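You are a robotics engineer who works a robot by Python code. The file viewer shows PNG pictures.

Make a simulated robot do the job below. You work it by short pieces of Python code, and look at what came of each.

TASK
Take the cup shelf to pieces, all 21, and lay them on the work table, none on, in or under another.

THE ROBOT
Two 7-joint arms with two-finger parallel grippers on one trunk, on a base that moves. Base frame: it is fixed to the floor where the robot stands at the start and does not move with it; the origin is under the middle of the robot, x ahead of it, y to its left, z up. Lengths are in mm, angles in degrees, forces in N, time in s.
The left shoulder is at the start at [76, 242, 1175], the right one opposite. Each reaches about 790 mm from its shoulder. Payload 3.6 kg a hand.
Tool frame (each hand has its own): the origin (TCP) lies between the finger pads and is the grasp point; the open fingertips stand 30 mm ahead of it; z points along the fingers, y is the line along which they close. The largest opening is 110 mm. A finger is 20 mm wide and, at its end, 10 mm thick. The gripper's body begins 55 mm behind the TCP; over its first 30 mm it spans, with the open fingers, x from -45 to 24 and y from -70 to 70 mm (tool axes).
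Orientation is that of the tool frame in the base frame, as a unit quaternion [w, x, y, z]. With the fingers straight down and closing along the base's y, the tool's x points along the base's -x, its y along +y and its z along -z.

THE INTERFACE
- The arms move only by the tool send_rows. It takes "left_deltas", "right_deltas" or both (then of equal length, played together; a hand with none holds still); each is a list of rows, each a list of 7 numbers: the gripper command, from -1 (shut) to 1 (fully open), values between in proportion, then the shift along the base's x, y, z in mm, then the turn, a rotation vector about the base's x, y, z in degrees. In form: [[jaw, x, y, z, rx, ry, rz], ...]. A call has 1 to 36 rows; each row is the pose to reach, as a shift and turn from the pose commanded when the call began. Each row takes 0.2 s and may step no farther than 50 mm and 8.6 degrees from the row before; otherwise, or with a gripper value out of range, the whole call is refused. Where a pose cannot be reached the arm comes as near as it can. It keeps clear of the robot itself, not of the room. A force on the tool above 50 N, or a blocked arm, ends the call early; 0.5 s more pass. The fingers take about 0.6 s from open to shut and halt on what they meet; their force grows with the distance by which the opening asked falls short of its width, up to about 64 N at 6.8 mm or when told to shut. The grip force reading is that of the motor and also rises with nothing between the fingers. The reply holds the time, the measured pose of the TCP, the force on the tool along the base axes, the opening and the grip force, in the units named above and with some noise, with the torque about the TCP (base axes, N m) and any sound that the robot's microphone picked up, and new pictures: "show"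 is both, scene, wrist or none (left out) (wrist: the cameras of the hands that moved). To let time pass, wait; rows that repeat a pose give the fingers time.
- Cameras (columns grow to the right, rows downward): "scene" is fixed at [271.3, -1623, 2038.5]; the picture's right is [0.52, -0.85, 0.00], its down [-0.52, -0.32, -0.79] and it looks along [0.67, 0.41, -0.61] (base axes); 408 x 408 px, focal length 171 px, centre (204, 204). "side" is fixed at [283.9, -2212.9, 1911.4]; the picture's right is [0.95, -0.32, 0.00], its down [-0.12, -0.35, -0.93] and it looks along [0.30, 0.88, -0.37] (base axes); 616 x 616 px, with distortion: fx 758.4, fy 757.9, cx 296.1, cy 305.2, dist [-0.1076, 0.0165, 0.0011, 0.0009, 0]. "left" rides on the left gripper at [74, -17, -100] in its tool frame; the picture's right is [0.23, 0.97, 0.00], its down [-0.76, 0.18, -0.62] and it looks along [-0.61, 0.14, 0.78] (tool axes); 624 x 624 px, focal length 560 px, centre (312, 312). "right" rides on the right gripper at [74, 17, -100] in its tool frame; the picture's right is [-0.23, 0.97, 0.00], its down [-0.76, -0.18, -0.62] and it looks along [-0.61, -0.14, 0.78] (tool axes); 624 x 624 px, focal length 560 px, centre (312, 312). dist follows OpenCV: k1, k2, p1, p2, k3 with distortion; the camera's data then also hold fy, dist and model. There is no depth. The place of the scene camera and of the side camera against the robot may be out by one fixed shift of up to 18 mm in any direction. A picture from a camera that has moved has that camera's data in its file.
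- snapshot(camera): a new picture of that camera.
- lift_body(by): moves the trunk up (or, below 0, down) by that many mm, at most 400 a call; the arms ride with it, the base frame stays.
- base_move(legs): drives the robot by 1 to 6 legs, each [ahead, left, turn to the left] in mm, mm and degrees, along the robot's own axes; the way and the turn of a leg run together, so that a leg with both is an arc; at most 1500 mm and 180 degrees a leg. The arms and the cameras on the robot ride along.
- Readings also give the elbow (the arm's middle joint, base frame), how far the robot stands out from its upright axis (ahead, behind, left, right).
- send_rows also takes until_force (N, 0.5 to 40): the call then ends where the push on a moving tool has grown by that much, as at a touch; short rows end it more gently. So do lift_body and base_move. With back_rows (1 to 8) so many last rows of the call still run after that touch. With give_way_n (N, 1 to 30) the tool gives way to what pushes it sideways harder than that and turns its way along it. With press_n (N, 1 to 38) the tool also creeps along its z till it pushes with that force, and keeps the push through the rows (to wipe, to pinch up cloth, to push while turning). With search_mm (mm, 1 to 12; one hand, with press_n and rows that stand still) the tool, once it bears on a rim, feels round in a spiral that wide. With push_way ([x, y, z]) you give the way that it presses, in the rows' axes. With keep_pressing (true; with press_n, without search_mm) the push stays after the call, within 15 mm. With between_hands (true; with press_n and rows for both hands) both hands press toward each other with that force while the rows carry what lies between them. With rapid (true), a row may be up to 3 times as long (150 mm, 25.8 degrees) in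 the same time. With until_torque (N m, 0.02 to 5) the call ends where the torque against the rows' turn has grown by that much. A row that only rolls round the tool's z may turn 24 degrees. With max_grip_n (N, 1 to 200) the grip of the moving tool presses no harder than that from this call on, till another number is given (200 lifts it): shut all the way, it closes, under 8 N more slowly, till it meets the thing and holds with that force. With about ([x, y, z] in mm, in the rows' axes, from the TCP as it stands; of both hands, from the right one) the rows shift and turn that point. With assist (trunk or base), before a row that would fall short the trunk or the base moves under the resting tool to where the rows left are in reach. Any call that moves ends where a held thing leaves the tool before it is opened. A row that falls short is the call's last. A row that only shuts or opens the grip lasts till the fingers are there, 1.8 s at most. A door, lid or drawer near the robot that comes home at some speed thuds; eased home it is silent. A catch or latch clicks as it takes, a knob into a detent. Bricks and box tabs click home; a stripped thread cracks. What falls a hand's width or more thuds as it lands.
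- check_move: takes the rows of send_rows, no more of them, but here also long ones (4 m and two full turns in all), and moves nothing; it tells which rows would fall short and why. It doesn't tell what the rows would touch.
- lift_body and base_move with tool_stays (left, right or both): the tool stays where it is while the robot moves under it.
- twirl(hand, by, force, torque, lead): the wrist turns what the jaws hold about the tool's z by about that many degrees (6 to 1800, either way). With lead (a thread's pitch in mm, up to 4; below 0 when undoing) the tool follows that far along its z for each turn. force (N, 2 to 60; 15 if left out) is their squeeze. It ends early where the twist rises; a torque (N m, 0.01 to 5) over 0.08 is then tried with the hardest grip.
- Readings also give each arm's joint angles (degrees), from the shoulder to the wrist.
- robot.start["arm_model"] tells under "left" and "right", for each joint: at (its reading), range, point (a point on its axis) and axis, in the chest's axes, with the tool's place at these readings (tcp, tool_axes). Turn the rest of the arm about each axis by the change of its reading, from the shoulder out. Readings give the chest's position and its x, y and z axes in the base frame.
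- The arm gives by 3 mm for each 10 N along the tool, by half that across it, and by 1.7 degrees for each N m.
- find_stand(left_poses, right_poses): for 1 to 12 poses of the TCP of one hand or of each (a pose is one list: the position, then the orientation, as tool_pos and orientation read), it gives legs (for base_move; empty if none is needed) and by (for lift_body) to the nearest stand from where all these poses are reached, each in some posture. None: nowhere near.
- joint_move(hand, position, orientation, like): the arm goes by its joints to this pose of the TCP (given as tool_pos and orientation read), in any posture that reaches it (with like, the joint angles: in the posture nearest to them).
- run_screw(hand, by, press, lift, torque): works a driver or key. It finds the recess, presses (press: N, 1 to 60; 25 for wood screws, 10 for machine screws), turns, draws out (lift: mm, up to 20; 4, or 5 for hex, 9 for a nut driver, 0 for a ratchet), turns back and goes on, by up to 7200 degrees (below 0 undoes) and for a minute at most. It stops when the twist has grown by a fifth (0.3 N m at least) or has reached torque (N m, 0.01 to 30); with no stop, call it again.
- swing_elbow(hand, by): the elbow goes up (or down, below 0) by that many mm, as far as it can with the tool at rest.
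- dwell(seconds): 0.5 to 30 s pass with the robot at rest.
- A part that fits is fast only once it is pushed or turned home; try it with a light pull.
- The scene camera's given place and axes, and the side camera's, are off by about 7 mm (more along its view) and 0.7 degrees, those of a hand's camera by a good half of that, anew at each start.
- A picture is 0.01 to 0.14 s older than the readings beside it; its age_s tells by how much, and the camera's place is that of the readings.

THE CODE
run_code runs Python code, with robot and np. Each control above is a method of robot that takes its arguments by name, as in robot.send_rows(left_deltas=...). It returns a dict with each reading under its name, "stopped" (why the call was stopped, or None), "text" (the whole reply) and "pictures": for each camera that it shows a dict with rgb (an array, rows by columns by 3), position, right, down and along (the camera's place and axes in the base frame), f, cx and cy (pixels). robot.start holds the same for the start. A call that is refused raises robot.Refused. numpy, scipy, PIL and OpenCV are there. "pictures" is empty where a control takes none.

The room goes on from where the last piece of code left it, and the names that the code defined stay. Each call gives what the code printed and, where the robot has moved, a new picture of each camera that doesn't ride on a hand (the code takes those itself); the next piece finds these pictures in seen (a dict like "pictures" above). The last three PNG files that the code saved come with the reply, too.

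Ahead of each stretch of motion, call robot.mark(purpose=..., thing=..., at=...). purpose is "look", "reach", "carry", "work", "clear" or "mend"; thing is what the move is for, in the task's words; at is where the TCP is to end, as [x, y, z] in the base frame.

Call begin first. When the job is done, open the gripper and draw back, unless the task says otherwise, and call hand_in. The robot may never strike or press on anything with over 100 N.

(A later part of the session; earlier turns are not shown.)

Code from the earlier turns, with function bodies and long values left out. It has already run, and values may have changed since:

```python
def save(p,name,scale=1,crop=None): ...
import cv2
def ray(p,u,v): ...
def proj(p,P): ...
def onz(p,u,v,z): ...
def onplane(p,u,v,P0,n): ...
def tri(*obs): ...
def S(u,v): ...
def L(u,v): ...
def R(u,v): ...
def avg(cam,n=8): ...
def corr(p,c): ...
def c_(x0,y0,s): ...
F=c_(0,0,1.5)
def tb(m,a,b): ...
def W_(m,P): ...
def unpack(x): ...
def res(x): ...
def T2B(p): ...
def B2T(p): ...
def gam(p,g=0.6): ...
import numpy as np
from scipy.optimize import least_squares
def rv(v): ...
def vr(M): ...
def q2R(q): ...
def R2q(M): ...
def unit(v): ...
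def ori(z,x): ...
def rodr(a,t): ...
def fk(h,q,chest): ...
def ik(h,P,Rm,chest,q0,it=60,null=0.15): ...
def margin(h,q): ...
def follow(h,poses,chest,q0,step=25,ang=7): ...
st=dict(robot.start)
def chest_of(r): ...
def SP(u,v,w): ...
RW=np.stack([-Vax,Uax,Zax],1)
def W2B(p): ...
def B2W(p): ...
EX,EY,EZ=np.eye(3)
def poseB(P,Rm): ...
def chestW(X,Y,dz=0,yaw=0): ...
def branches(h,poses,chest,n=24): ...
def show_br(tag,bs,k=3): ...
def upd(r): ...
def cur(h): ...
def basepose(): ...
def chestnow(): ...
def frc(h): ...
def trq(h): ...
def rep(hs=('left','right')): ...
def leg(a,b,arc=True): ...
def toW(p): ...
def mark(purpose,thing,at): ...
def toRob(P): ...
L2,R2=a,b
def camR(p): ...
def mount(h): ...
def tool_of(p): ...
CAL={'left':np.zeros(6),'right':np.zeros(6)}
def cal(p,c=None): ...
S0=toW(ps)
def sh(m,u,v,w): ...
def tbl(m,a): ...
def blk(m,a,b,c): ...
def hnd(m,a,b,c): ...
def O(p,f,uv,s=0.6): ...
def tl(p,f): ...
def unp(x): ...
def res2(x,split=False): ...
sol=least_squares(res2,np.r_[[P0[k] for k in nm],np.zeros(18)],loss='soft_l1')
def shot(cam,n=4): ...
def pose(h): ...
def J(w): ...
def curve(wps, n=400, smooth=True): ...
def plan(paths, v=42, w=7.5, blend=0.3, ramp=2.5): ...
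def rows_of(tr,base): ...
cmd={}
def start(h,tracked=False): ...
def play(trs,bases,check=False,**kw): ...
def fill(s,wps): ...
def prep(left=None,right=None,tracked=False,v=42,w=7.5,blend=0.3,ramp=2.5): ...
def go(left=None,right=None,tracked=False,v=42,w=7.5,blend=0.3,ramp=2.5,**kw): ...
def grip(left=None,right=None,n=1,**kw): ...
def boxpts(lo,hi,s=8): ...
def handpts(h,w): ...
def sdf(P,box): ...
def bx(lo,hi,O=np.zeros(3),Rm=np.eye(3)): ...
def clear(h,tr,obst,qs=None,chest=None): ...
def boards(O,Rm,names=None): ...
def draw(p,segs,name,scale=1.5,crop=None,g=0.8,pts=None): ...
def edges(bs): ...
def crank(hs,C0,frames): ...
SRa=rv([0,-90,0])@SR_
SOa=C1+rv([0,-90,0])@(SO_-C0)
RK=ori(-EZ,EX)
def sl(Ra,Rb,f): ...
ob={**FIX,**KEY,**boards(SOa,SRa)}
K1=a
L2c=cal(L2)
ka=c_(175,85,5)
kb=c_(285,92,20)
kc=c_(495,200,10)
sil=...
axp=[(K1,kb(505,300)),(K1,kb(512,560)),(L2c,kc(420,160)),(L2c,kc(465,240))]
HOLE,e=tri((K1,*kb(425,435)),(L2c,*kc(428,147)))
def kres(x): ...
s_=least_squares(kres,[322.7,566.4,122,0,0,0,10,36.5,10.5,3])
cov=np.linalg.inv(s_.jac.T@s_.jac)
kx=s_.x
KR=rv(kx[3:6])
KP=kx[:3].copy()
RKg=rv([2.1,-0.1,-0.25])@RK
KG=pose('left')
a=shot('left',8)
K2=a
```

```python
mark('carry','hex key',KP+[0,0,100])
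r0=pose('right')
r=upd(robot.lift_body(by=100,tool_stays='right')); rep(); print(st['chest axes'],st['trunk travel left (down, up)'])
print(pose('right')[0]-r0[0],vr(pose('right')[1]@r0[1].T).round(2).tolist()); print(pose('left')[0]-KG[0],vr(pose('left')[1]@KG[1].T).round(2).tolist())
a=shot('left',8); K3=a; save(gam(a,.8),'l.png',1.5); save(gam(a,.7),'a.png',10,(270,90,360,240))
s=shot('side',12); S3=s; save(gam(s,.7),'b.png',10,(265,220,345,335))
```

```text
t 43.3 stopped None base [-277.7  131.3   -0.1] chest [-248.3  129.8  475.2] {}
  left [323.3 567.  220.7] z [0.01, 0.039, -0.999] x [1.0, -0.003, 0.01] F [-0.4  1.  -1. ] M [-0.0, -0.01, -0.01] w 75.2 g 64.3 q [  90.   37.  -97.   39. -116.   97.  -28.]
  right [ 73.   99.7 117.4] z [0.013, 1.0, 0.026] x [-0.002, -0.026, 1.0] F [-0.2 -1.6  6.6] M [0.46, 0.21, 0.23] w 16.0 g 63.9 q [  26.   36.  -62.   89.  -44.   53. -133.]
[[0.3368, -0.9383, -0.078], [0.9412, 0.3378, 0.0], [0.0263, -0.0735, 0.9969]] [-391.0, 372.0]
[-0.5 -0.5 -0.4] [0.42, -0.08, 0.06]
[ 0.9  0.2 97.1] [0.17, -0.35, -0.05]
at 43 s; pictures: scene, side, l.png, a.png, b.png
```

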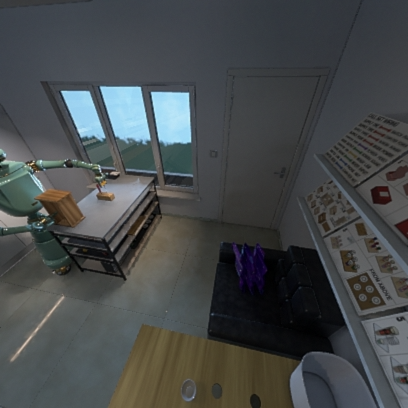

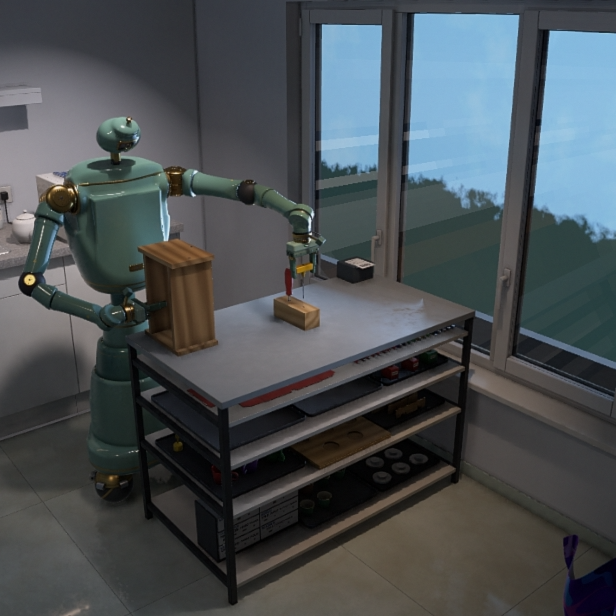

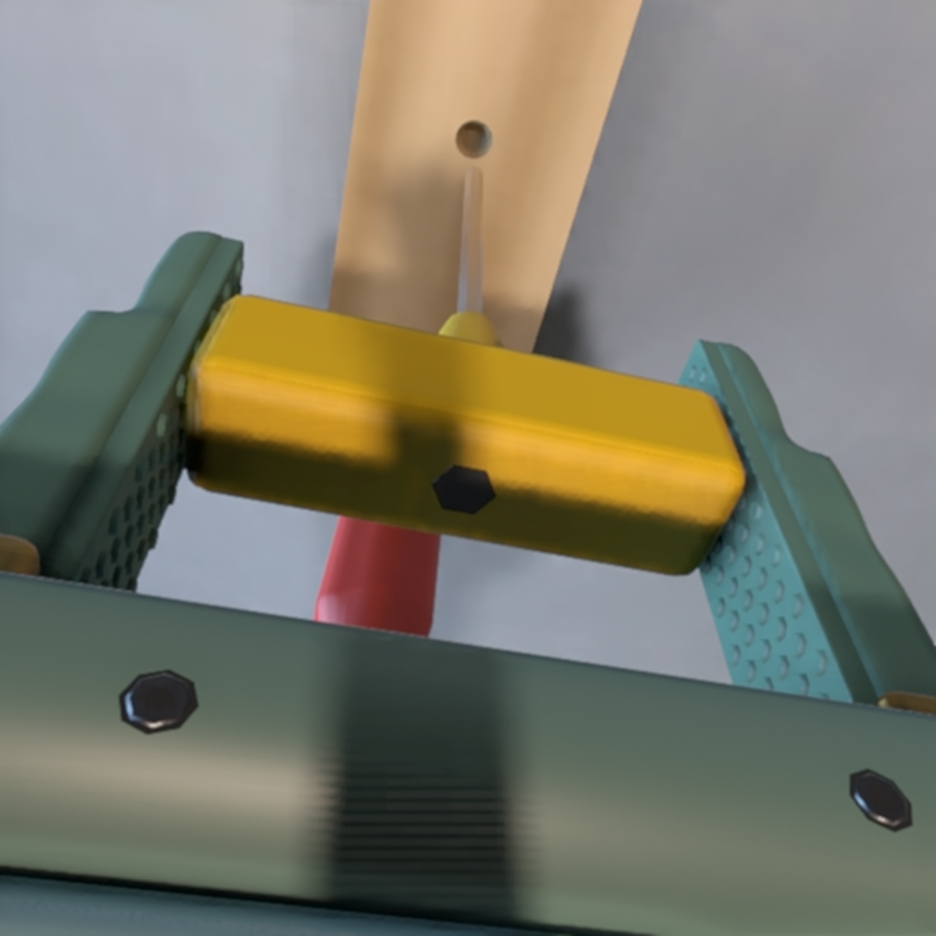

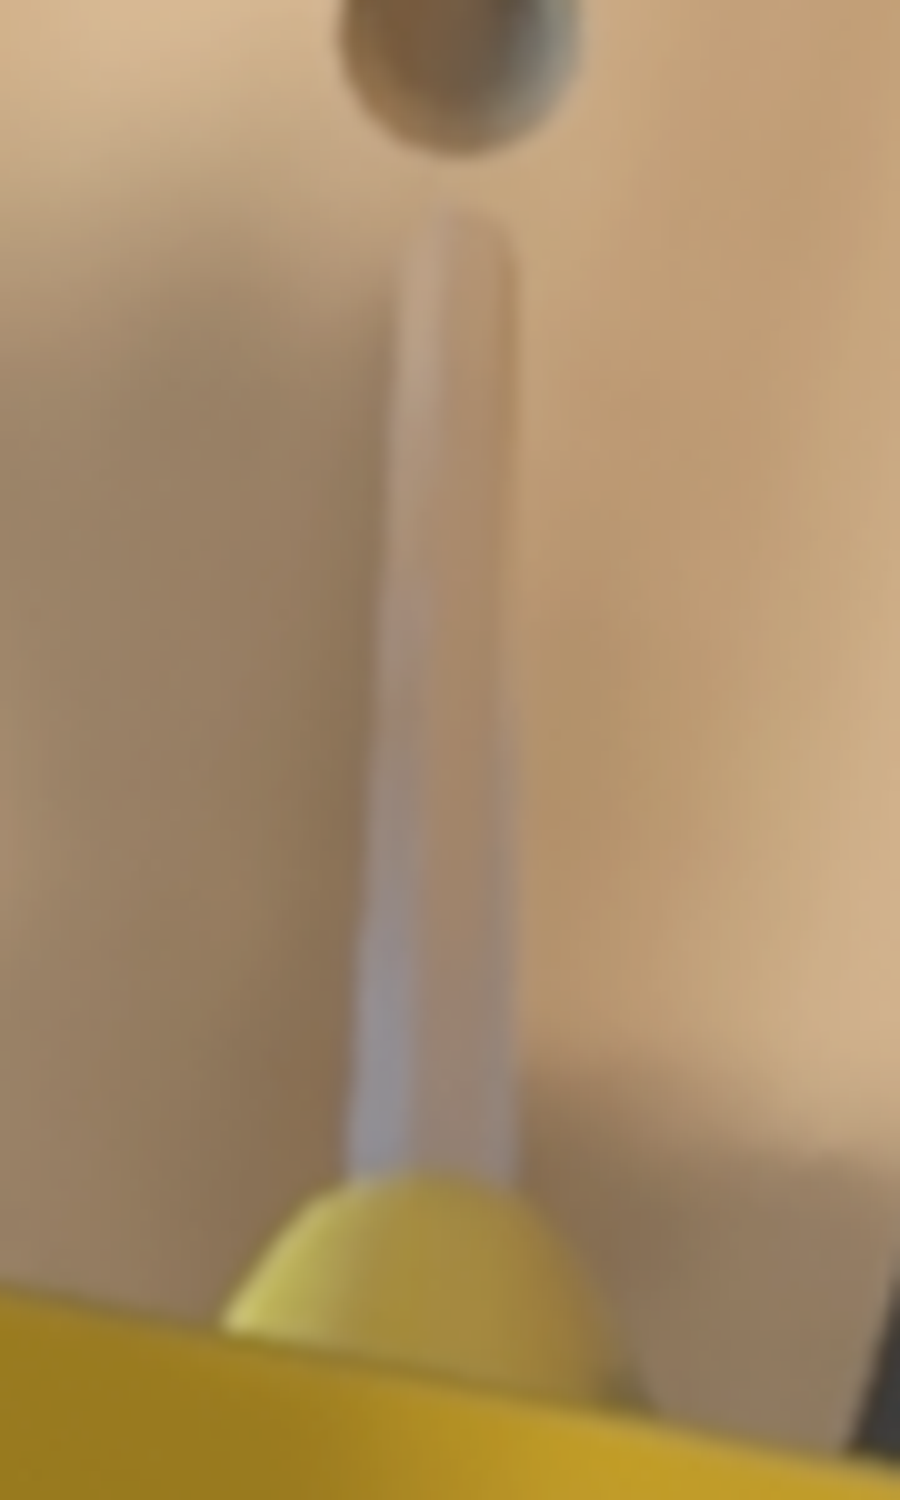

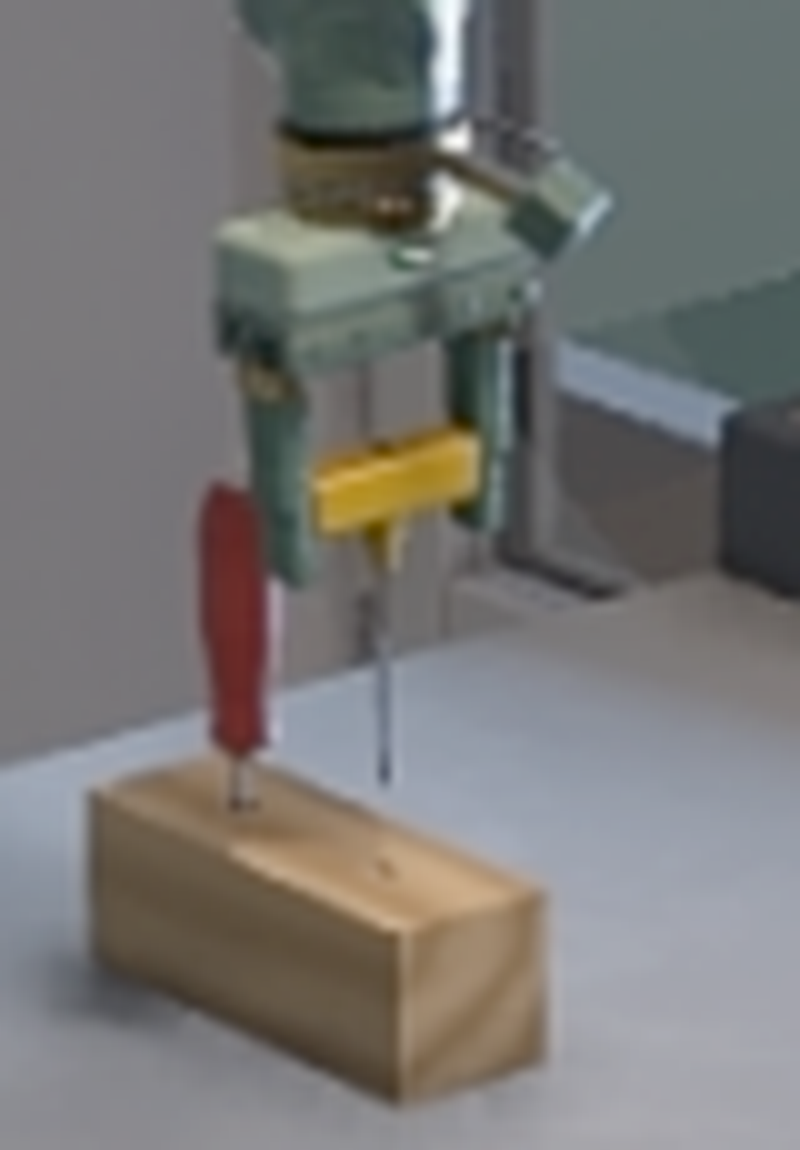

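```python
def circ(p,uv,r0,dark=True,name=None):
    # fit an ellipse to the strongest radial edge round uv
    from scipy.ndimage import map_coordinates as mc, gaussian_filter as gfl
    im=gfl(p['rgb'].astype(float),(0.7,0.7,0)); c=np.array(uv,float)
    for it in range(3):
        th=np.linspace(0,2*np.pi,72,endpoint=False); rr=np.linspace(.6*r0,1.4*r0,60); pts=[]
        for t in th:
            xs=c[0]+rr*np.cos(t); ys=c[1]+rr*np.sin(t)
            v=np.stack([mc(im[...,k],[ys,xs],order=3) for k in range(3)],1); g=np.linalg.norm(np.gradient(v,axis=0),axis=1); i=g.argmax(); pts.append((xs[i],ys[i]))
        pts=np.array(pts,np.float32)
        for k in range(3):
            (cx_,cy_),(a_,b_),an=cv2.fitEllipse(pts); Rr=rv([0,0,an])[:2,:2]; q=(pts-[cx_,cy_])@Rr; e=np.abs(np.hypot(q[:,0]/(a_/2),q[:,1]/(b_/2))-1); pts=pts[e<=np.percentile(e,88)]
        c=np.array([cx_,cy_])
    return c,(round(a_,1),round(b_,1))
h3=circ(K3,F(474,139),12); h2=circ(K2,F(464,280),17); print(h3,h2)
kh=lambda m:np.array([m['kx'],m['ky'],m['z0']+m['bh']]); dh=lambda m:np.array([m['dx'],m['dy'],m['z0']+m['bh']])
O(K1['raw'],kh,kb(425,435),.4); O(K2['raw'],kh,F(464,280),.6); O(K3['raw'],kh,h3[0],.4)
O(K1['raw'],dh,F(400,434),.7); O(K2['raw'],dh,F(392,577),.7)
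O(K2['raw'],lambda m:blk(m,1,0,1),F(741,41),.8); O(K1['raw'],lambda m:blk(m,0,1,1),F(278,533),1); O(K1['raw'],lambda m:blk(m,0,0,1),F(476,562),1)
sol=least_squares(res2,sol.x,loss='soft_l1')
m2,c2=unp(sol.x); print({k:round(float(v),1) for k,v in m2.items()}); print({k:v.round(2).tolist() for k,v in c2.items()}); print(res2(sol.x,True)[-20:].T)
CAL['left']=c2['left']; CAL['right']=c2['right']; SIDE=corr(S0,c2['side'])
def recal(p): q=cal(p['raw']); q['raw']=p['raw']; return q
K3=recal(K3); K2=recal(K2)
TIPUV=c_(270,90,10)(463,245); HEXUV=F(464,489)
t,Rt=K3['tool']; S3=dict(SIDE,rgb=S3['rgb'])
cs_=c_(265,220,10); off=proj(S3,kh(m2))-cs_(385,865); print('side offset',off)
X,e=tri((K3,*TIPUV),(S3,*(np.array(cs_(385,786))+off))); print(X,e,Rt.T@(X-t))
for z in(115,120,125,130): print(z,Rt.T@(onplane(K3,*TIPUV,t+Rt[:,2]*z,Rt[:,2])-t))
for z in(-9,-10,-11): print(z,Rt.T@(onplane(K3,*HEXUV,t+Rt[:,2]*z,Rt[:,2])-t))
```

```text
(array([315.4,  92.7]), (24.1, 25.0)) (array([309.2, 188.2]), (35.3, 37.3))
{'x0': 524.4, 'y0': 18.3, 'z0': 0.1, 'th': 90.3, 'W': 331.6, 'D': 158.7, 'H': 248.4, 't': 15.5, 'zt': 207.9, 'zb': 29.7, 's1u': 79.7, 's1w': 202.1, 's2u': 79.6, 's2w': 26.9, 's3u': 146.7, 's3w': 131.1, 'ins': 2.1, 'insb': 0.9, 'ru': 154.5, 'r0': 77.9, 'r1': 146.8, 'tx': -0.2, 'ty': 0.2, 'tW': 636.0, 'tth': 0.2, 'fz': 30.0, 'fw': 9.9, 'fy': 56.3, 'hx': 23.2, 'hy': 25.5, 'hz': -64.8, 'bx': 184.0, 'by': 533.0, 'bl': 188.7, 'bw': 70.3, 'bh': 68.7, 'bth': 0.3, 'kx': 320.2, 'ky': 569.0, 'dx': 235.2, 'dy': 568.4, 'khx': 321.9, 'khy': 566.6, 'kz0': 112.3, 'kz1': 133.6, 'kl': 36.7, 'kw': 9.9, 'kth': -0.3}
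{'left': [-2.39, 0.63, 3.13, -0.01, -0.11, -0.16], 'right': [5.27, 0.25, -0.38, -0.06, -0.02, -0.17], 'side': [7.36, 2.11, -9.24, -0.37, 0.25, 0.29]}
[[ 0.3 -0.2  0.1 -0.2  0.4 -0.3  0.4 -0.2  0.6 -0.  -0.1  0.7  0.1 -1.9  4.7  2.8 -0.4 -0.4  0.2 -0.5]
 [-0.1 -0.  -1.4  0.5  0.2 -0.5  0.7  0.2 -0.1  0.  -0.3  0.4 -0.1  0.5 -0.4 -0.  -0.8 -0.  -0.5  1.3]]
side offset [-0.1  0.4]
[321.2 568.7 100.5] [0.3 0.3] [ -1.7   2.3 120.7]
115 [  0.4   1.6 115. ]
120 [ -1.3   2.  120. ]
125 [ -3.    2.4 125. ]
130 [ -4.6   2.9 130. ]
-9 [-0.7 -0.3 -9. ]
-10 [  0.1  -0.5 -10. ]
-11 [  0.9  -0.6 -11. ]
at 43 s; pictures: none, as the robot has not moved
```

```python
TIP=np.array([-1.5,2.1,120.5])
SCR={n:SOa+SRa@[u,0,w] for n,(u,w) in dict(s1=(79.7,202),s2=(79.6,24),s3=(146.7,131)).items()}; print(SCR)
def over(P,h,Rm=RK): return np.array(P)+[0,0,h]-Rm@TIP
mark('carry','hex key',over(SCR['s3'],6))
wl=[([318,535,300],RK),([262,390,455],RK),(over(SCR['s3'],42)+[10,25,0],RK),(over(SCR['s3'],25),RK)]
trs,bs=prep(wl); chn=chestnow()
for h in trs:
    qs,w,e=follow(h,[t[:2] for t in trs[h]],chn,st[h+'_joint angles']); print(h,len(qs),w,e,qs[-1],clear(h,trs[h],ob,qs,chn))
tips=np.array([P+Rm@TIP for P,Rm,j in trs['left']]); print({k:round(sdf(tips,b).min()) for k,b in ob.items()})
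c=play(trs,bs,check=True); print(c)
if 'every row' in c:
    play(trs,bs); rep()
a=shot('left',8); draw(a,edges(boards(SOa,SRa,['B']).values()),'l.png',1.5,pts=list(SCR.values()));
```

```text
{'s1': array([ 72.5, 145.4, 331.5]), 's2': array([250.5, 145.3, 331.5]), 's3': array([143.5, 212.4, 331.2])}
left 15 38.685712413567124 9.279096163097073e-13 [128.1  24.4 -98.4  94.9 -97.1 114.5  31.4] []
{'table': 115, 'block': 46, 'driver': 67, 'box': 498, 'key': -9, 'A': 339, 'B': 25, 'top': 74, 'bot': 95, 'rail': 40}
every row is in reach
["left joints allow a turn about the tool's z of: [200.0, -160.0]"]
t 46.6 stopped None base [-277.7  131.3   -0.1] chest [-248.3  127.7  474. ] {}
  left [146.4 214.5 476.6] z [-0.005, 0.004, -1.0] x [1.0, 0.005, -0.005] F [ 1.   0.6 -0.1] M [0.0, 0.0, 0.01] w 75.2 g 63.9 q [ 117.   24.  -84.   94. -114.  130.   27.]
  right [ 72.9  99.7 117.3] z [0.015, 1.0, 0.021] x [-0.002, -0.021, 1.0] F [ 0.2 -0.9  3.6] M [0.37, 0.23, 0.2] w 15.9 g 64.3 q [  26.   36.  -62.   89.  -44.   52. -133.]
at 47 s; pictures: scene, side, l.png
```

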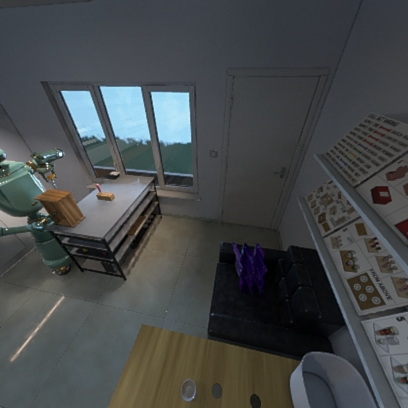

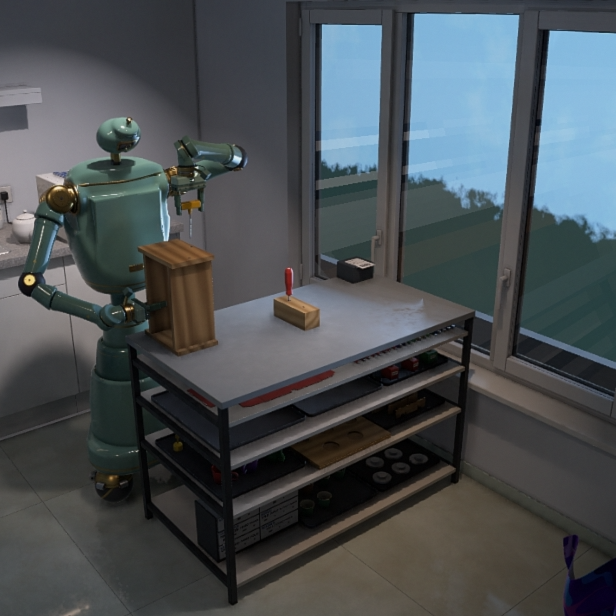

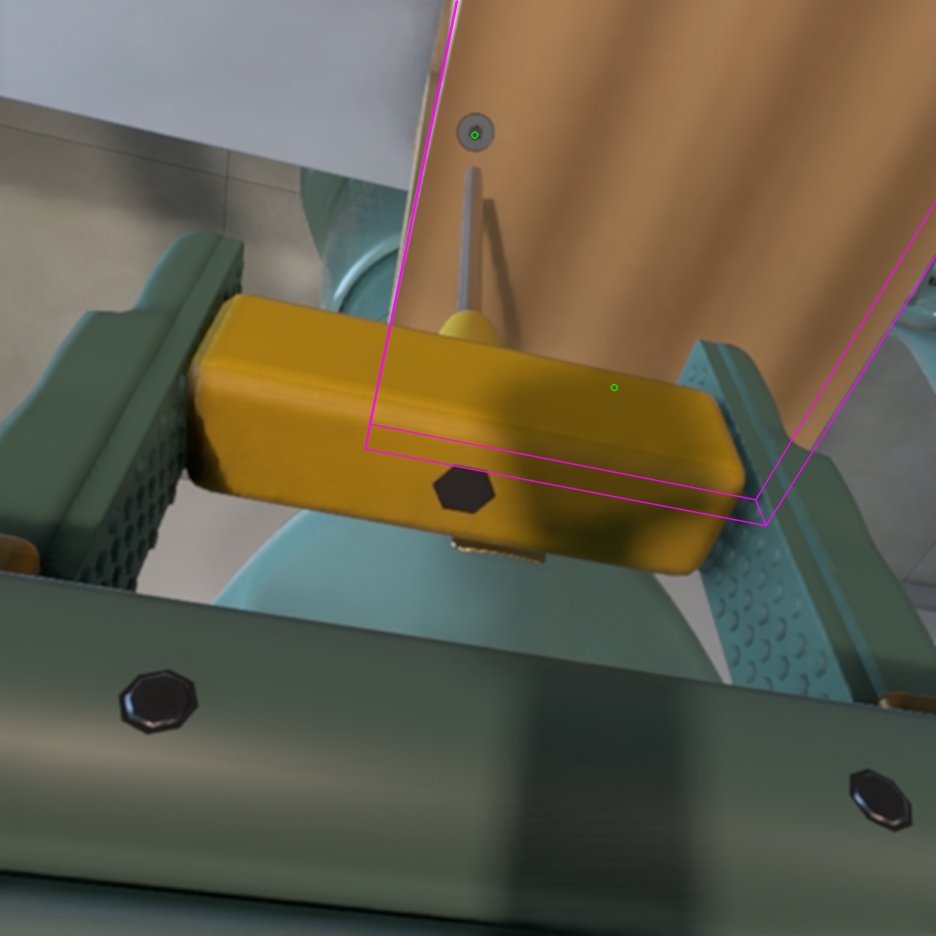

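```python
c,d=circ(a,F(476,132),12.5); print(c,d)
s3=onz(a,*c,331.3); print(s3, 'diam',np.linalg.norm(onz(a,c[0]+d[1]/2,c[1],331.3)-onz(a,c[0]-d[1]/2,c[1],331.3)))
A25=a
mark('work','screw',over(s3,6))
go([(over(s3,6),RK)],v=10); 
a=shot('left',8); t,Rt=a['tool']; print(t+Rt@TIP, vr(Rt@RK.T).round(2).tolist())
draw(a,[],'a.png',12,(290,80,345,140),pts=[s3,t+Rt@TIP]);
```

```text
[316.5  87.8] (25.8, 26.5)
[144.3 212.3 331.3] diam 11.199083927690259
["left joints allow a turn about the tool's z of: [200.0, -160.0]"]
[144.8 212.6 337.2] [-0.28, -0.27, -0.13]
at 48 s; pictures: scene, side, a.png
```

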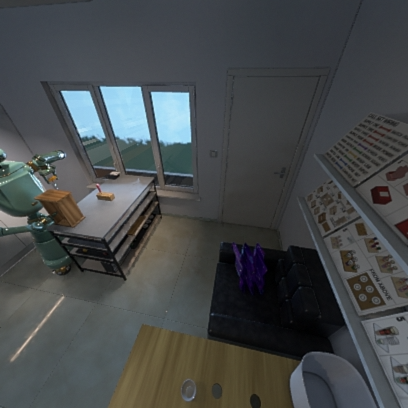

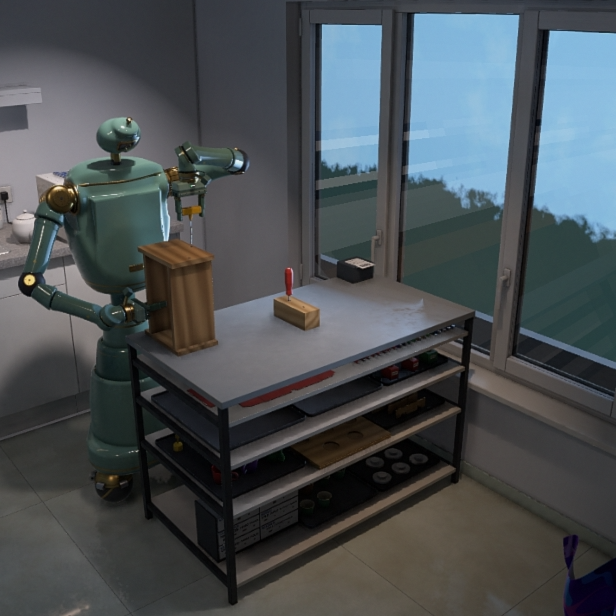

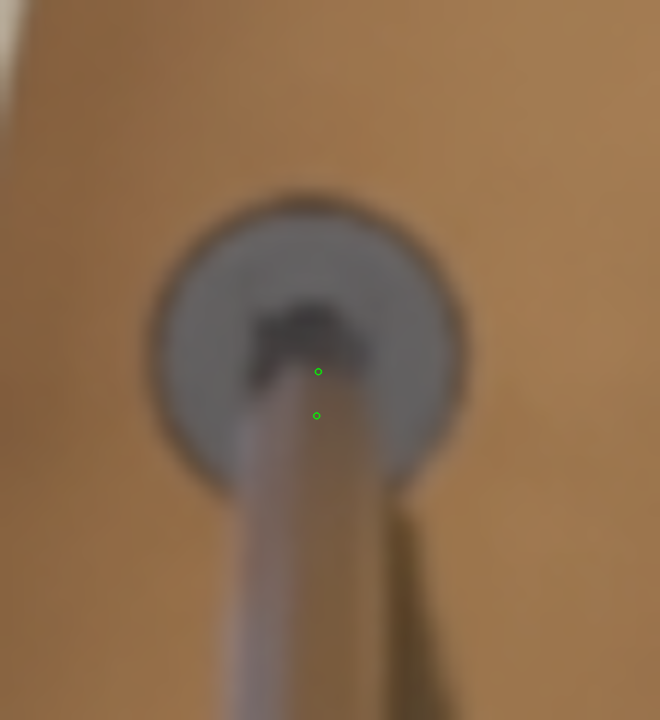

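```python
mark('work','screw',over(s3,15))
r0=pose('right')
r=upd(robot.run_screw(hand='left',by=-1800,press=12,lift=5)); print(r['text']); rep()
a=shot('left',8); t,Rt=a['tool']; print('tip',t+Rt@TIP,'right moved',pose('right')[0]-r0[0])
draw(a,[],'l.png',1.5,pts=[s3,t+Rt@TIP]); draw(a,[],'a.png',10,(280,60,355,150),pts=[s3,t+Rt@TIP]);
```

```text
clock: 111.3
left_tool_pos: [723.5, 290.3, 1260.1]
left_orientation: [-0.01, 0.862, 0.507, 0.001]
left_force: [-1.6, -0.8, 0.1]
left_torque: [0.0, -0.01, -0.02]
left_gripper_width: 75.1
left_grasp_force: 63.7
left_joint angles: [112.2, 24.9, -81.3, 97.0, -117.8, 130.5, 159.8]
left_elbow: [938.1, 468.9, 1374.9]
right_tool_pos: [594.2, 319.3, 920.3]
right_orientation: [-0.118, 0.69, 0.117, 0.704]
right_force: [0.1, 2.3, 0.1]
right_torque: [0.28, 0.44, -0.15]
right_gripper_width: 15.9
right_grasp_force: 64.3
right_joint angles: [25.8, 35.8, -62.3, 88.5, -44.4, 53.0, -133.1]
right_elbow: [174.0, 372.7, 1034.0]
trunk travel left (down, up): [-394.0, 369.0]
robot x, y, heading: [504.0, 659.4, -70.3]
stands out: [480.0, 292.0, 411.0, 481.0]
chest position: [512.6, 631.1, 1280.3]
chest axes: [[0.3369, -0.9384, -0.0771], [0.9412, 0.3379, 0.0001], [0.0259, -0.0726, 0.997]]
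turned: -711.0
t 111.3 stopped None base [-277.7  131.3   -0.1] chest [-248.2  129.8  477.3] {}
  left [143.9 212.7 457.1] z [-0.02, -0.002, -1.0] x [-0.657, 0.753, 0.012] F [ 0.2 -1.8  0.1] M [0.01, -0.0, -0.02] w 75.1 g 63.7 q [ 112.   25.  -81.   97. -118.  130.  160.]
  right [ 72.8 100.9 117.3] z [0.012, 1.0, 0.02] x [-0.002, -0.02, 1.0] F [-2.1  0.9  0.1] M [-0.32, 0.41, -0.15] w 15.9 g 64.3 q [  26.   36.  -62.   88.  -44.   53. -133.]
tip [143.5 211.8 336. ] right moved [-1.6 -0.5 -0.7]
at 111 s; pictures: scene, side, l.png, a.png
```

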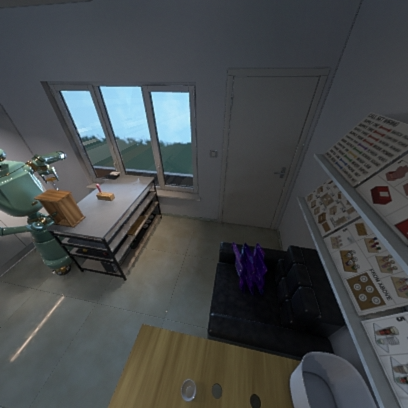

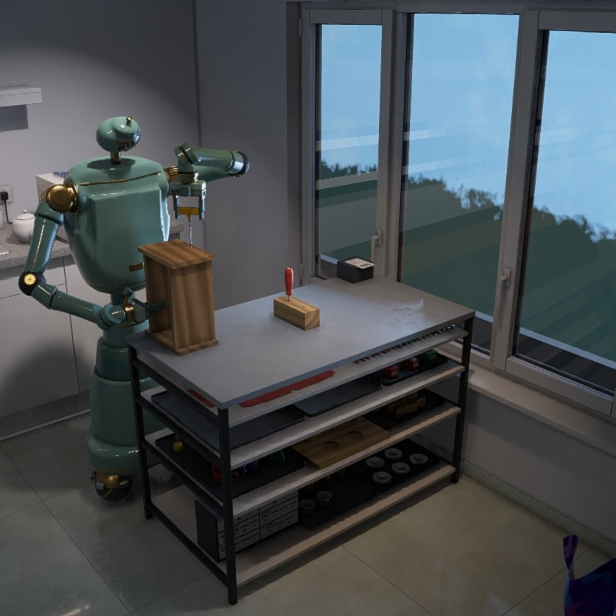

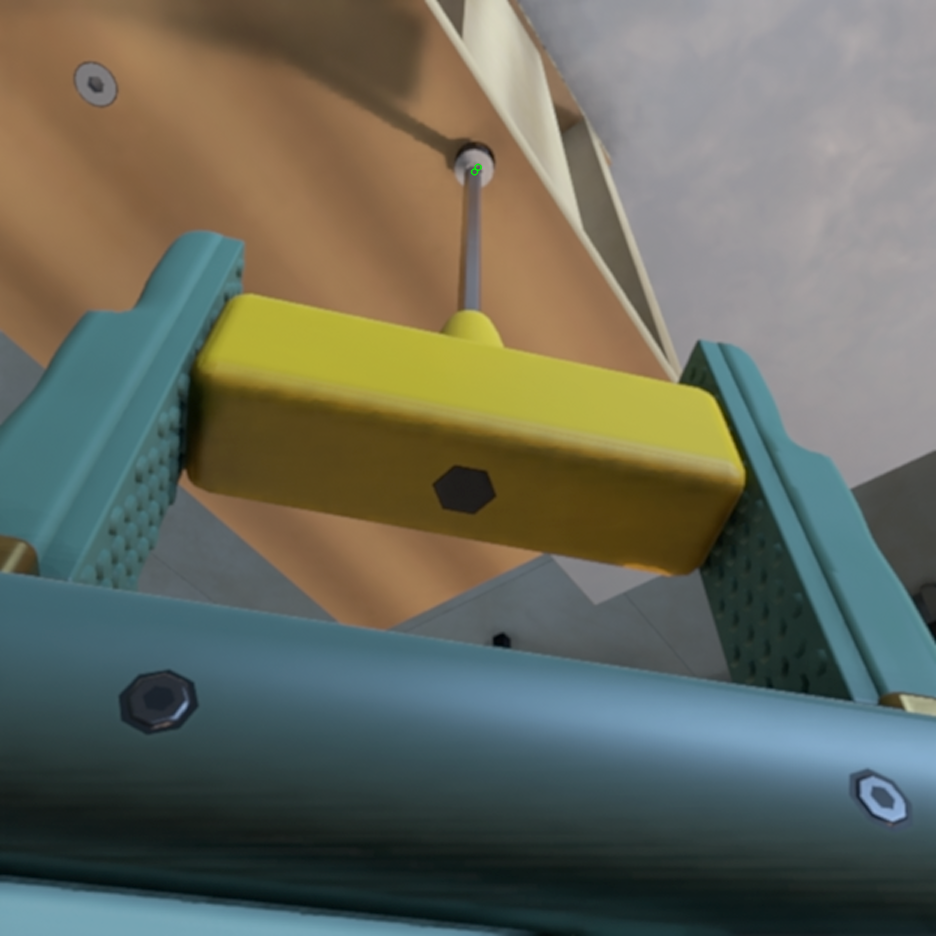

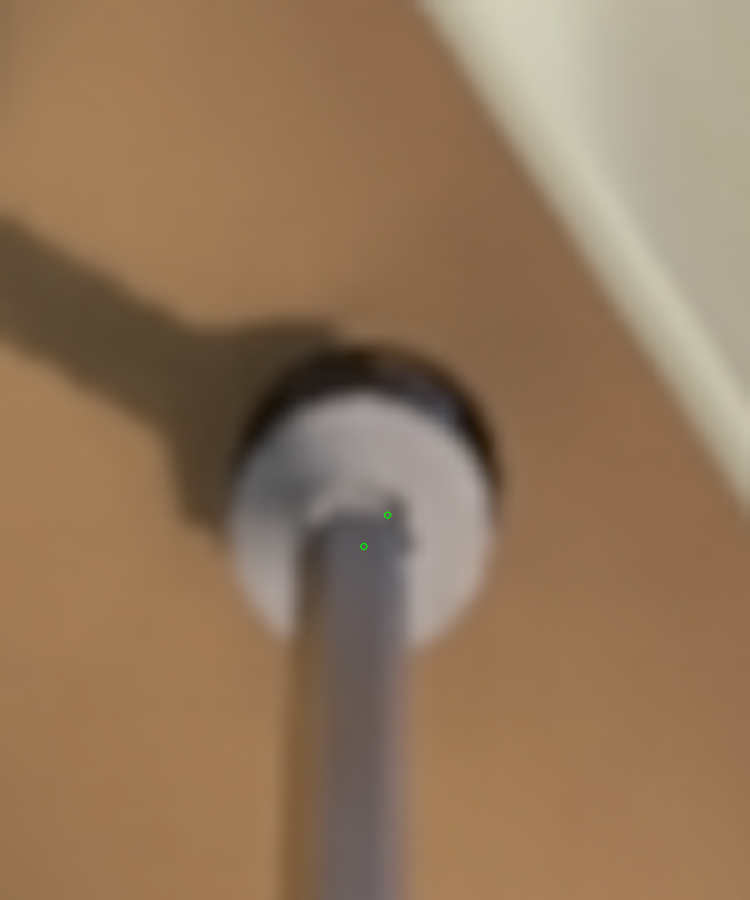

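```python
TIP=np.array([-1.45,2.0,120.5]); HEXP=np.array([0.3,-0.3,-10.5]); KAX=unit(TIP-HEXP)
def lean(ax):
    n=np.cross(ax,EZ); return rv(unit(n)*np.degrees(np.arcsin(np.linalg.norm(n))))
def RKEY(phi): return rv([0,0,phi])@RK@lean(KAX)
def phi_of(Rm): M=Rm@(RK@lean(KAX)).T; return np.degrees(np.arctan2(M[1,0]-M[0,1],M[0,0]+M[1,1]))
def prof(total,mx=23.5):
    n=int(np.ceil(abs(total)/mx))+1
    while True:
        s=np.minimum(np.minimum(np.arange(n)+1,n-np.arange(n))/2.5,1)
        if abs(total)/s.sum()<=mx: return np.cumsum(s)/s.sum()
        n+=1
def keyrows(seq,base,phi0):
    # seq: (tip position, phi) with phi unwrapped; base: tool pose at the call's start
    rows=[]
    for P,ph in seq:
        Rm=RKEY(ph); d=vr(Rm@base[1].T); want=ph-phi0
        n=np.linalg.norm(d)
        if abs(want)>179:
            k=min((n,n-360,n+360),key=lambda k:abs(k*d[2]/n-want)); d=d/n*k
        rows.append([-1.]+[float(x) for x in RW@(P-Rm@TIP-base[0])]+[float(x) for x in RW@d])
    return rows
t,Rt=pose('left'); ph=phi_of(Rt); tip=t+Rt@TIP; print(ph,tip,vr(Rt@RKEY(ph).T).round(2).tolist())
AX=np.array([143.4,212.2]); 
seq=[(np.r_[AX,tip[2]+2],ph),(np.r_[AX,tip[2]+4],ph)]+[(np.r_[AX,tip[2]+4],ph-300*f) for f in prof(300)]
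rows=keyrows(seq,(t,Rt),ph); print(np.array(rows))
print(robot.check_move(left_deltas=rows)['text'])
try:
    r=upd(robot.send_rows(left_deltas=rows))
except robot.Refused as e:
    print('refused',e); r=upd(robot.send_rows(left_deltas=rows,rapid=True))
rep(); PH=ph-300
a=shot('left',8); t,Rt=a['tool']; print('tip',t+Rt@TIP,phi_of(Rt),PH)
draw(a,[],'a.png',10,(280,60,355,150),pts=[t+Rt@TIP]);
```

```text
131.2498844775566 [143.4 211.8 336. ] [-0.1, -0.4, 0.0]
[[  -1.     0.5   -0.7    2.     0.4    0.    -0. ]
 [  -1.     0.5   -0.7    4.     0.4    0.    -0. ]
 [  -1.     0.5   -0.7    4.     0.4    0.    -9. ]
 [  -1.     0.4   -0.7    4.     0.4   -0.1  -26.9]
 [  -1.     0.4   -0.7    4.     0.4   -0.1  -49.3]
 [  -1.     0.3   -0.6    4.     0.4   -0.2  -71.6]
 [  -1.     0.3   -0.5    4.     0.3   -0.3  -94. ]
 [  -1.     0.3   -0.5    4.     0.3   -0.4 -116.4]
 [  -1.     0.3   -0.4    4.     0.2   -0.5 -138.8]
 [  -1.     0.4   -0.4    4.     0.2   -0.6 -161.2]
 [  -1.     0.5   -0.3    4.     0.    -0.7 -183.6]
 [  -1.     0.6   -0.3    4.    -0.1   -0.7 -206. ]
 [  -1.     0.6   -0.4    4.    -0.3   -0.8 -228.4]
 [  -1.     0.7   -0.4    4.    -0.5   -1.  -250.7]
 [  -1.     0.7   -0.5    4.    -0.9   -1.1 -273.1]
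 [  -1.     0.7   -0.6    4.    -1.4   -1.2 -291. ]
 [  -1.     0.7   -0.6    4.    -1.7   -1.3 -300. ]]
every row is in reach
t 115.2 stopped None base [-277.7  131.3   -0.1] chest [-249.2  130.   479.6] {}
  left [145.3 214.1 459.5] z [-0.011, -0.02, -1.0] x [-0.98, -0.197, 0.015] F [ 0.   0.6 -1.1] M [0.02, 0.02, 0.0] w 75.1 g 63.6 q [ 127.   25. -100.   98.  -95.  109. -134.]
  right [ 72.7 101.1 117.3] z [0.006, 1.0, 0.02] x [-0.002, -0.02, 1.0] F [-1.8  1.1 -0.1] M [0.3, 0.32, 0.41] w 15.9 g 64.0 q [  26.   35.  -62.   88.  -44.   53. -134.]
tip [142.8 214.1 338.9] -168.5881724829518 -168.7501155224434
at 115 s; pictures: scene, side, a.png
```

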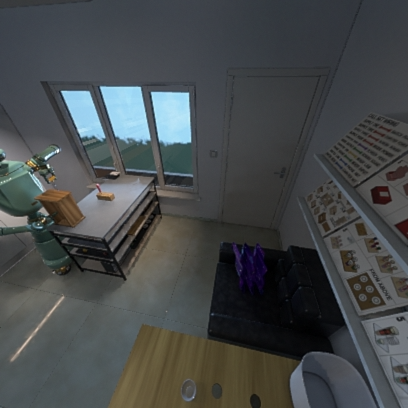

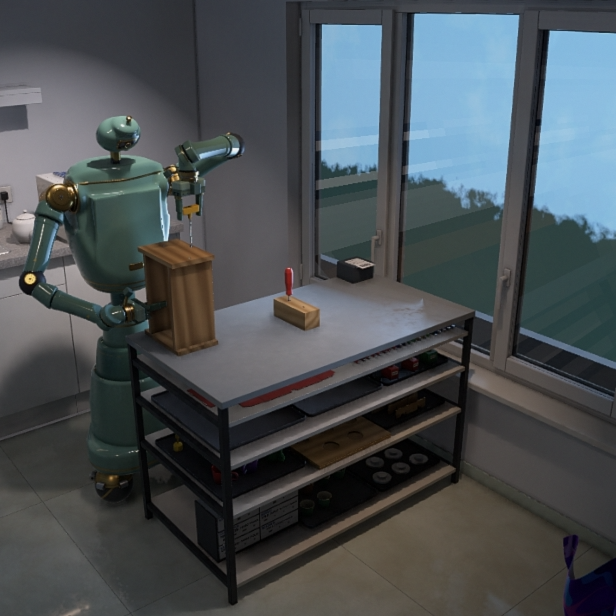

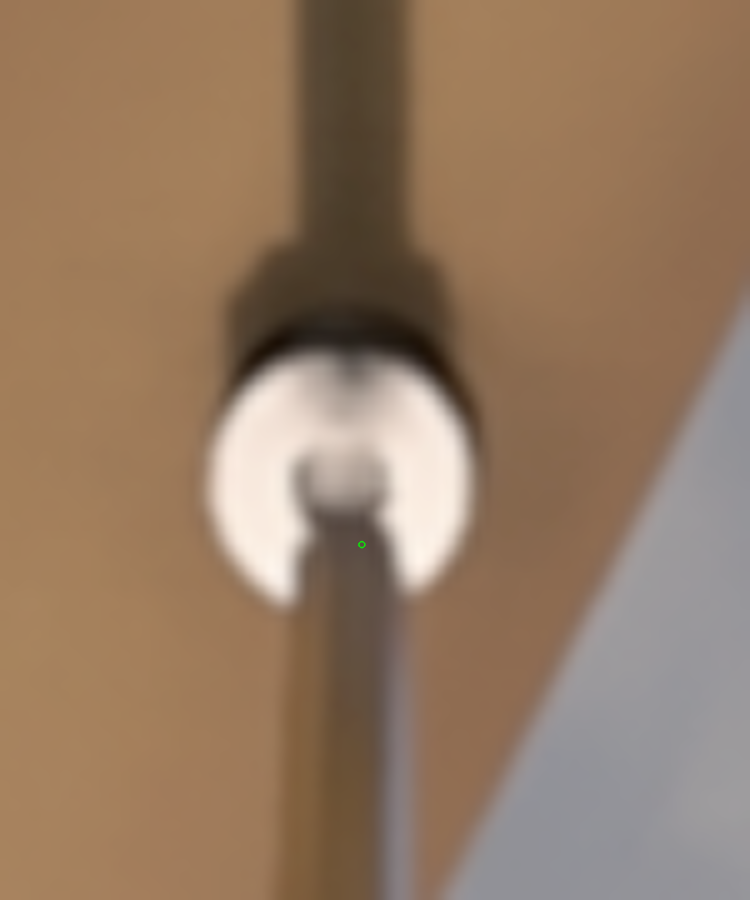

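```python
cc=c_(280,60,10)
TIPUV=np.array(cc(348,553)); TIP=Rt.T@(onplane(a,*TIPUV,t+Rt[:,2]*120.5,Rt[:,2])-t); print(TIP); KAX=unit(TIP-HEXP)
hc,d=circ(a,cc(342,487),13.3); print(hc,cc(342,487),d)
for z in(333,334.5,336): print(onz(a,*cc(342,487),z))
tip=t+Rt@TIP; print(tip)
AX=onz(a,*cc(342,487),334.5)[:2]
seq=[(np.r_[AX,tip[2]],PH),(np.r_[AX,tip[2]-1],PH)]+[(np.r_[AX,tip[2]-1-1.5*i],PH) for i in range(1,8)]
r=upd(robot.send_rows(left_deltas=keyrows(seq,(t,Rt),PH),until_force=5)); rep(('left',))
a=shot('left',8); t,Rt=a['tool']; print('tip',t+Rt@TIP,phi_of(Rt),PH)
draw(a,[],'a.png',10,(280,60,355,150),pts=[t+Rt@TIP]);
```

```text
[ -1.9   1.6 120.5]
[313.6 107.7] (313.7, 108.2) (25.7, 26.4)
[142.8 213.2 333. ]
[142.4 213.  334.5]
[141.9 212.8 336. ]
[143.3 213.7 338.9]
t 117.6 stopped stopped in row 9 (left hand): the force on the tool changed by as much as was asked; the commanded pose now lies on the row's line, as far along as the tool got base [-277.7  131.3   -0.1] chest [-248.8  130.1  479.4] {}
  left [142.5 212.4 452.8] z [-0.014, -0.02, -1.0] x [-0.981, -0.191, 0.018] F [-0.3  0.  -1.1] M [0.1, -0.09, 0.0] w 75.1 g 63.6 q [ 126.   25. -100.   98.  -95.  108. -134.]
tip [143.7 212.1 332.3] -168.98819216395458 -168.7501155224434
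at 118 s; pictures: scene, side, a.png
```

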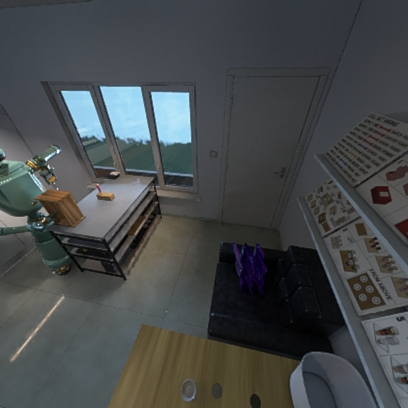

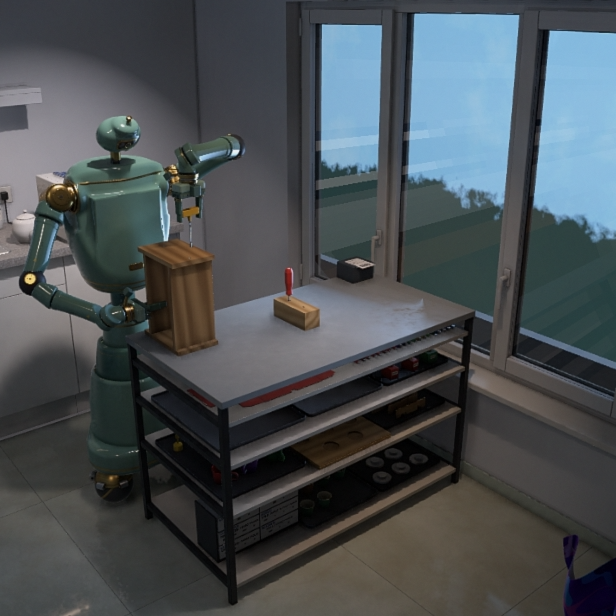

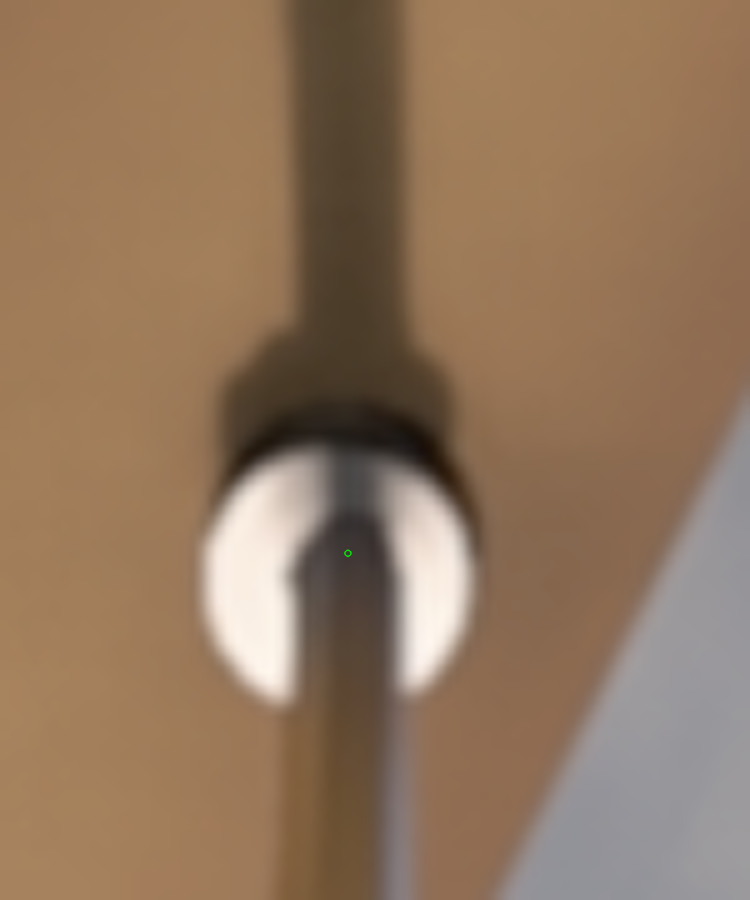

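```python
tip=t+Rt@TIP
hd=onz(a,*cc(339,583),tip[2]-0.3); print(hd,tip,hd-tip)
d=hd-tip; d[2]=0
rows=[[-1]+list(RW@d)+[0,0,0]]*6
r=upd(robot.send_rows(left_deltas=rows,press_n=8)); print(r['text'].split('\n')[-2:]); rep(('left',))
a=shot('left',8); t,Rt=a['tool']; print('tip',t+Rt@TIP,phi_of(Rt),PH)
draw(a,[],'a.png',10,(280,60,355,150),pts=[t+Rt@TIP]);
```

```text
[145.  212.3 332. ] [143.7 212.1 332.3] [ 1.3  0.2 -0.3]
['chest position: [512.6, 631.6, 1282.5]', 'chest axes: [[0.3368, -0.9385, -0.0761], [0.9412, 0.3378, 0.0001], [0.0256, -0.0717, 0.9971]]']
t 119.0 stopped None base [-277.7  131.3   -0.1] chest [-248.7  130.   479.5] {}
  left [144.2 212.9 449.4] z [-0.016, -0.019, -1.0] x [-0.981, -0.191, 0.019] F [ 0.2 -0.2  7. ] M [0.1, 0.05, 0.02] w 75.1 g 63.4 q [ 126.   26. -100.   98.  -95.  108. -133.]
tip [143.6 211.8 329.4] -168.92878032205914 -168.7501155224434
at 119 s; pictures: scene, side, a.png
```

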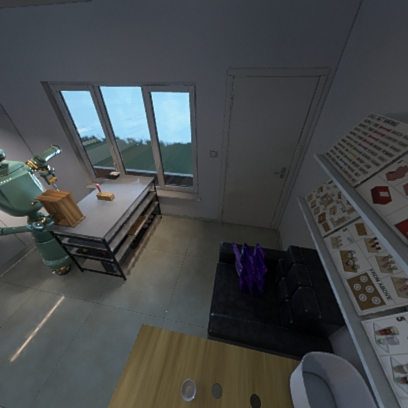

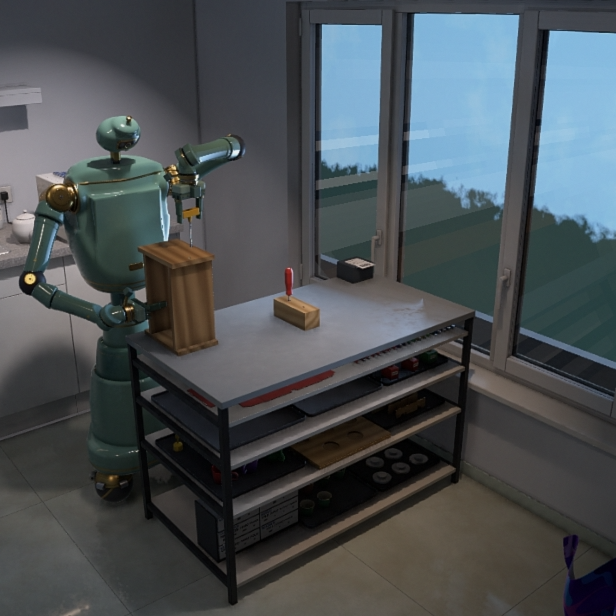

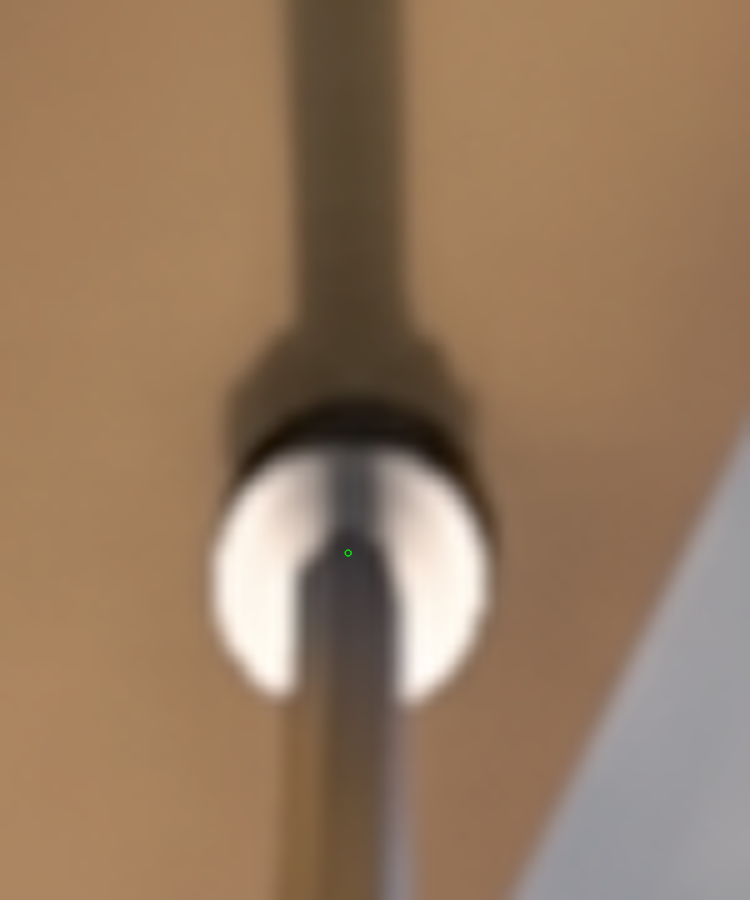

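```python
def rollrows(total,mx=23.5,dz=0): return [[-1,0,0,float(dz*f),0,0,float(total*f)] for f in prof(total,mx)]
t,Rt=pose('left'); ab=[float(x) for x in RW@(Rt@TIP)]; print(ab)
try:
    r=upd(robot.send_rows(left_deltas=rollrows(300),press_n=8,about=ab))
except robot.Refused as e: print('refused',e)
rep(); PH+=300
a=shot('left',8); t,Rt=a['tool']; print('tip',t+Rt@TIP,phi_of(Rt),PH)
draw(a,[],'a.png',10,(280,60,355,150),pts=[t+Rt@TIP]);
```

```text
[-0.23786097442088971, -0.008425621509718562, -120.52451108841971]
t 122.5 stopped None base [-277.8  131.2   -0.1] chest [-248.7  130.   479.5] {}
  left [144.4 212.8 451.5] z [-0.021, 0.006, -1.0] x [-0.64, 0.768, 0.019] F [-0.4  1.8  7.4] M [0.14, 0.08, -0.53] w 75.1 g 63.5 q [ 114.   25.  -86.   97. -113.  126.  161.]
  right [ 72.9 101.  117.6] z [0.005, 1.0, 0.019] x [-0.0, -0.019, 1.0] F [  0.5  -2.1 -15.4] M [-0.07, 0.01, 0.19] w 15.9 g 63.8 q [  26.   36.  -62.   88.  -44.   54. -133.]
tip [143.4 210.7 332.3] 130.0037836403229 131.2498844775566
at 123 s; pictures: scene, side, a.png
```

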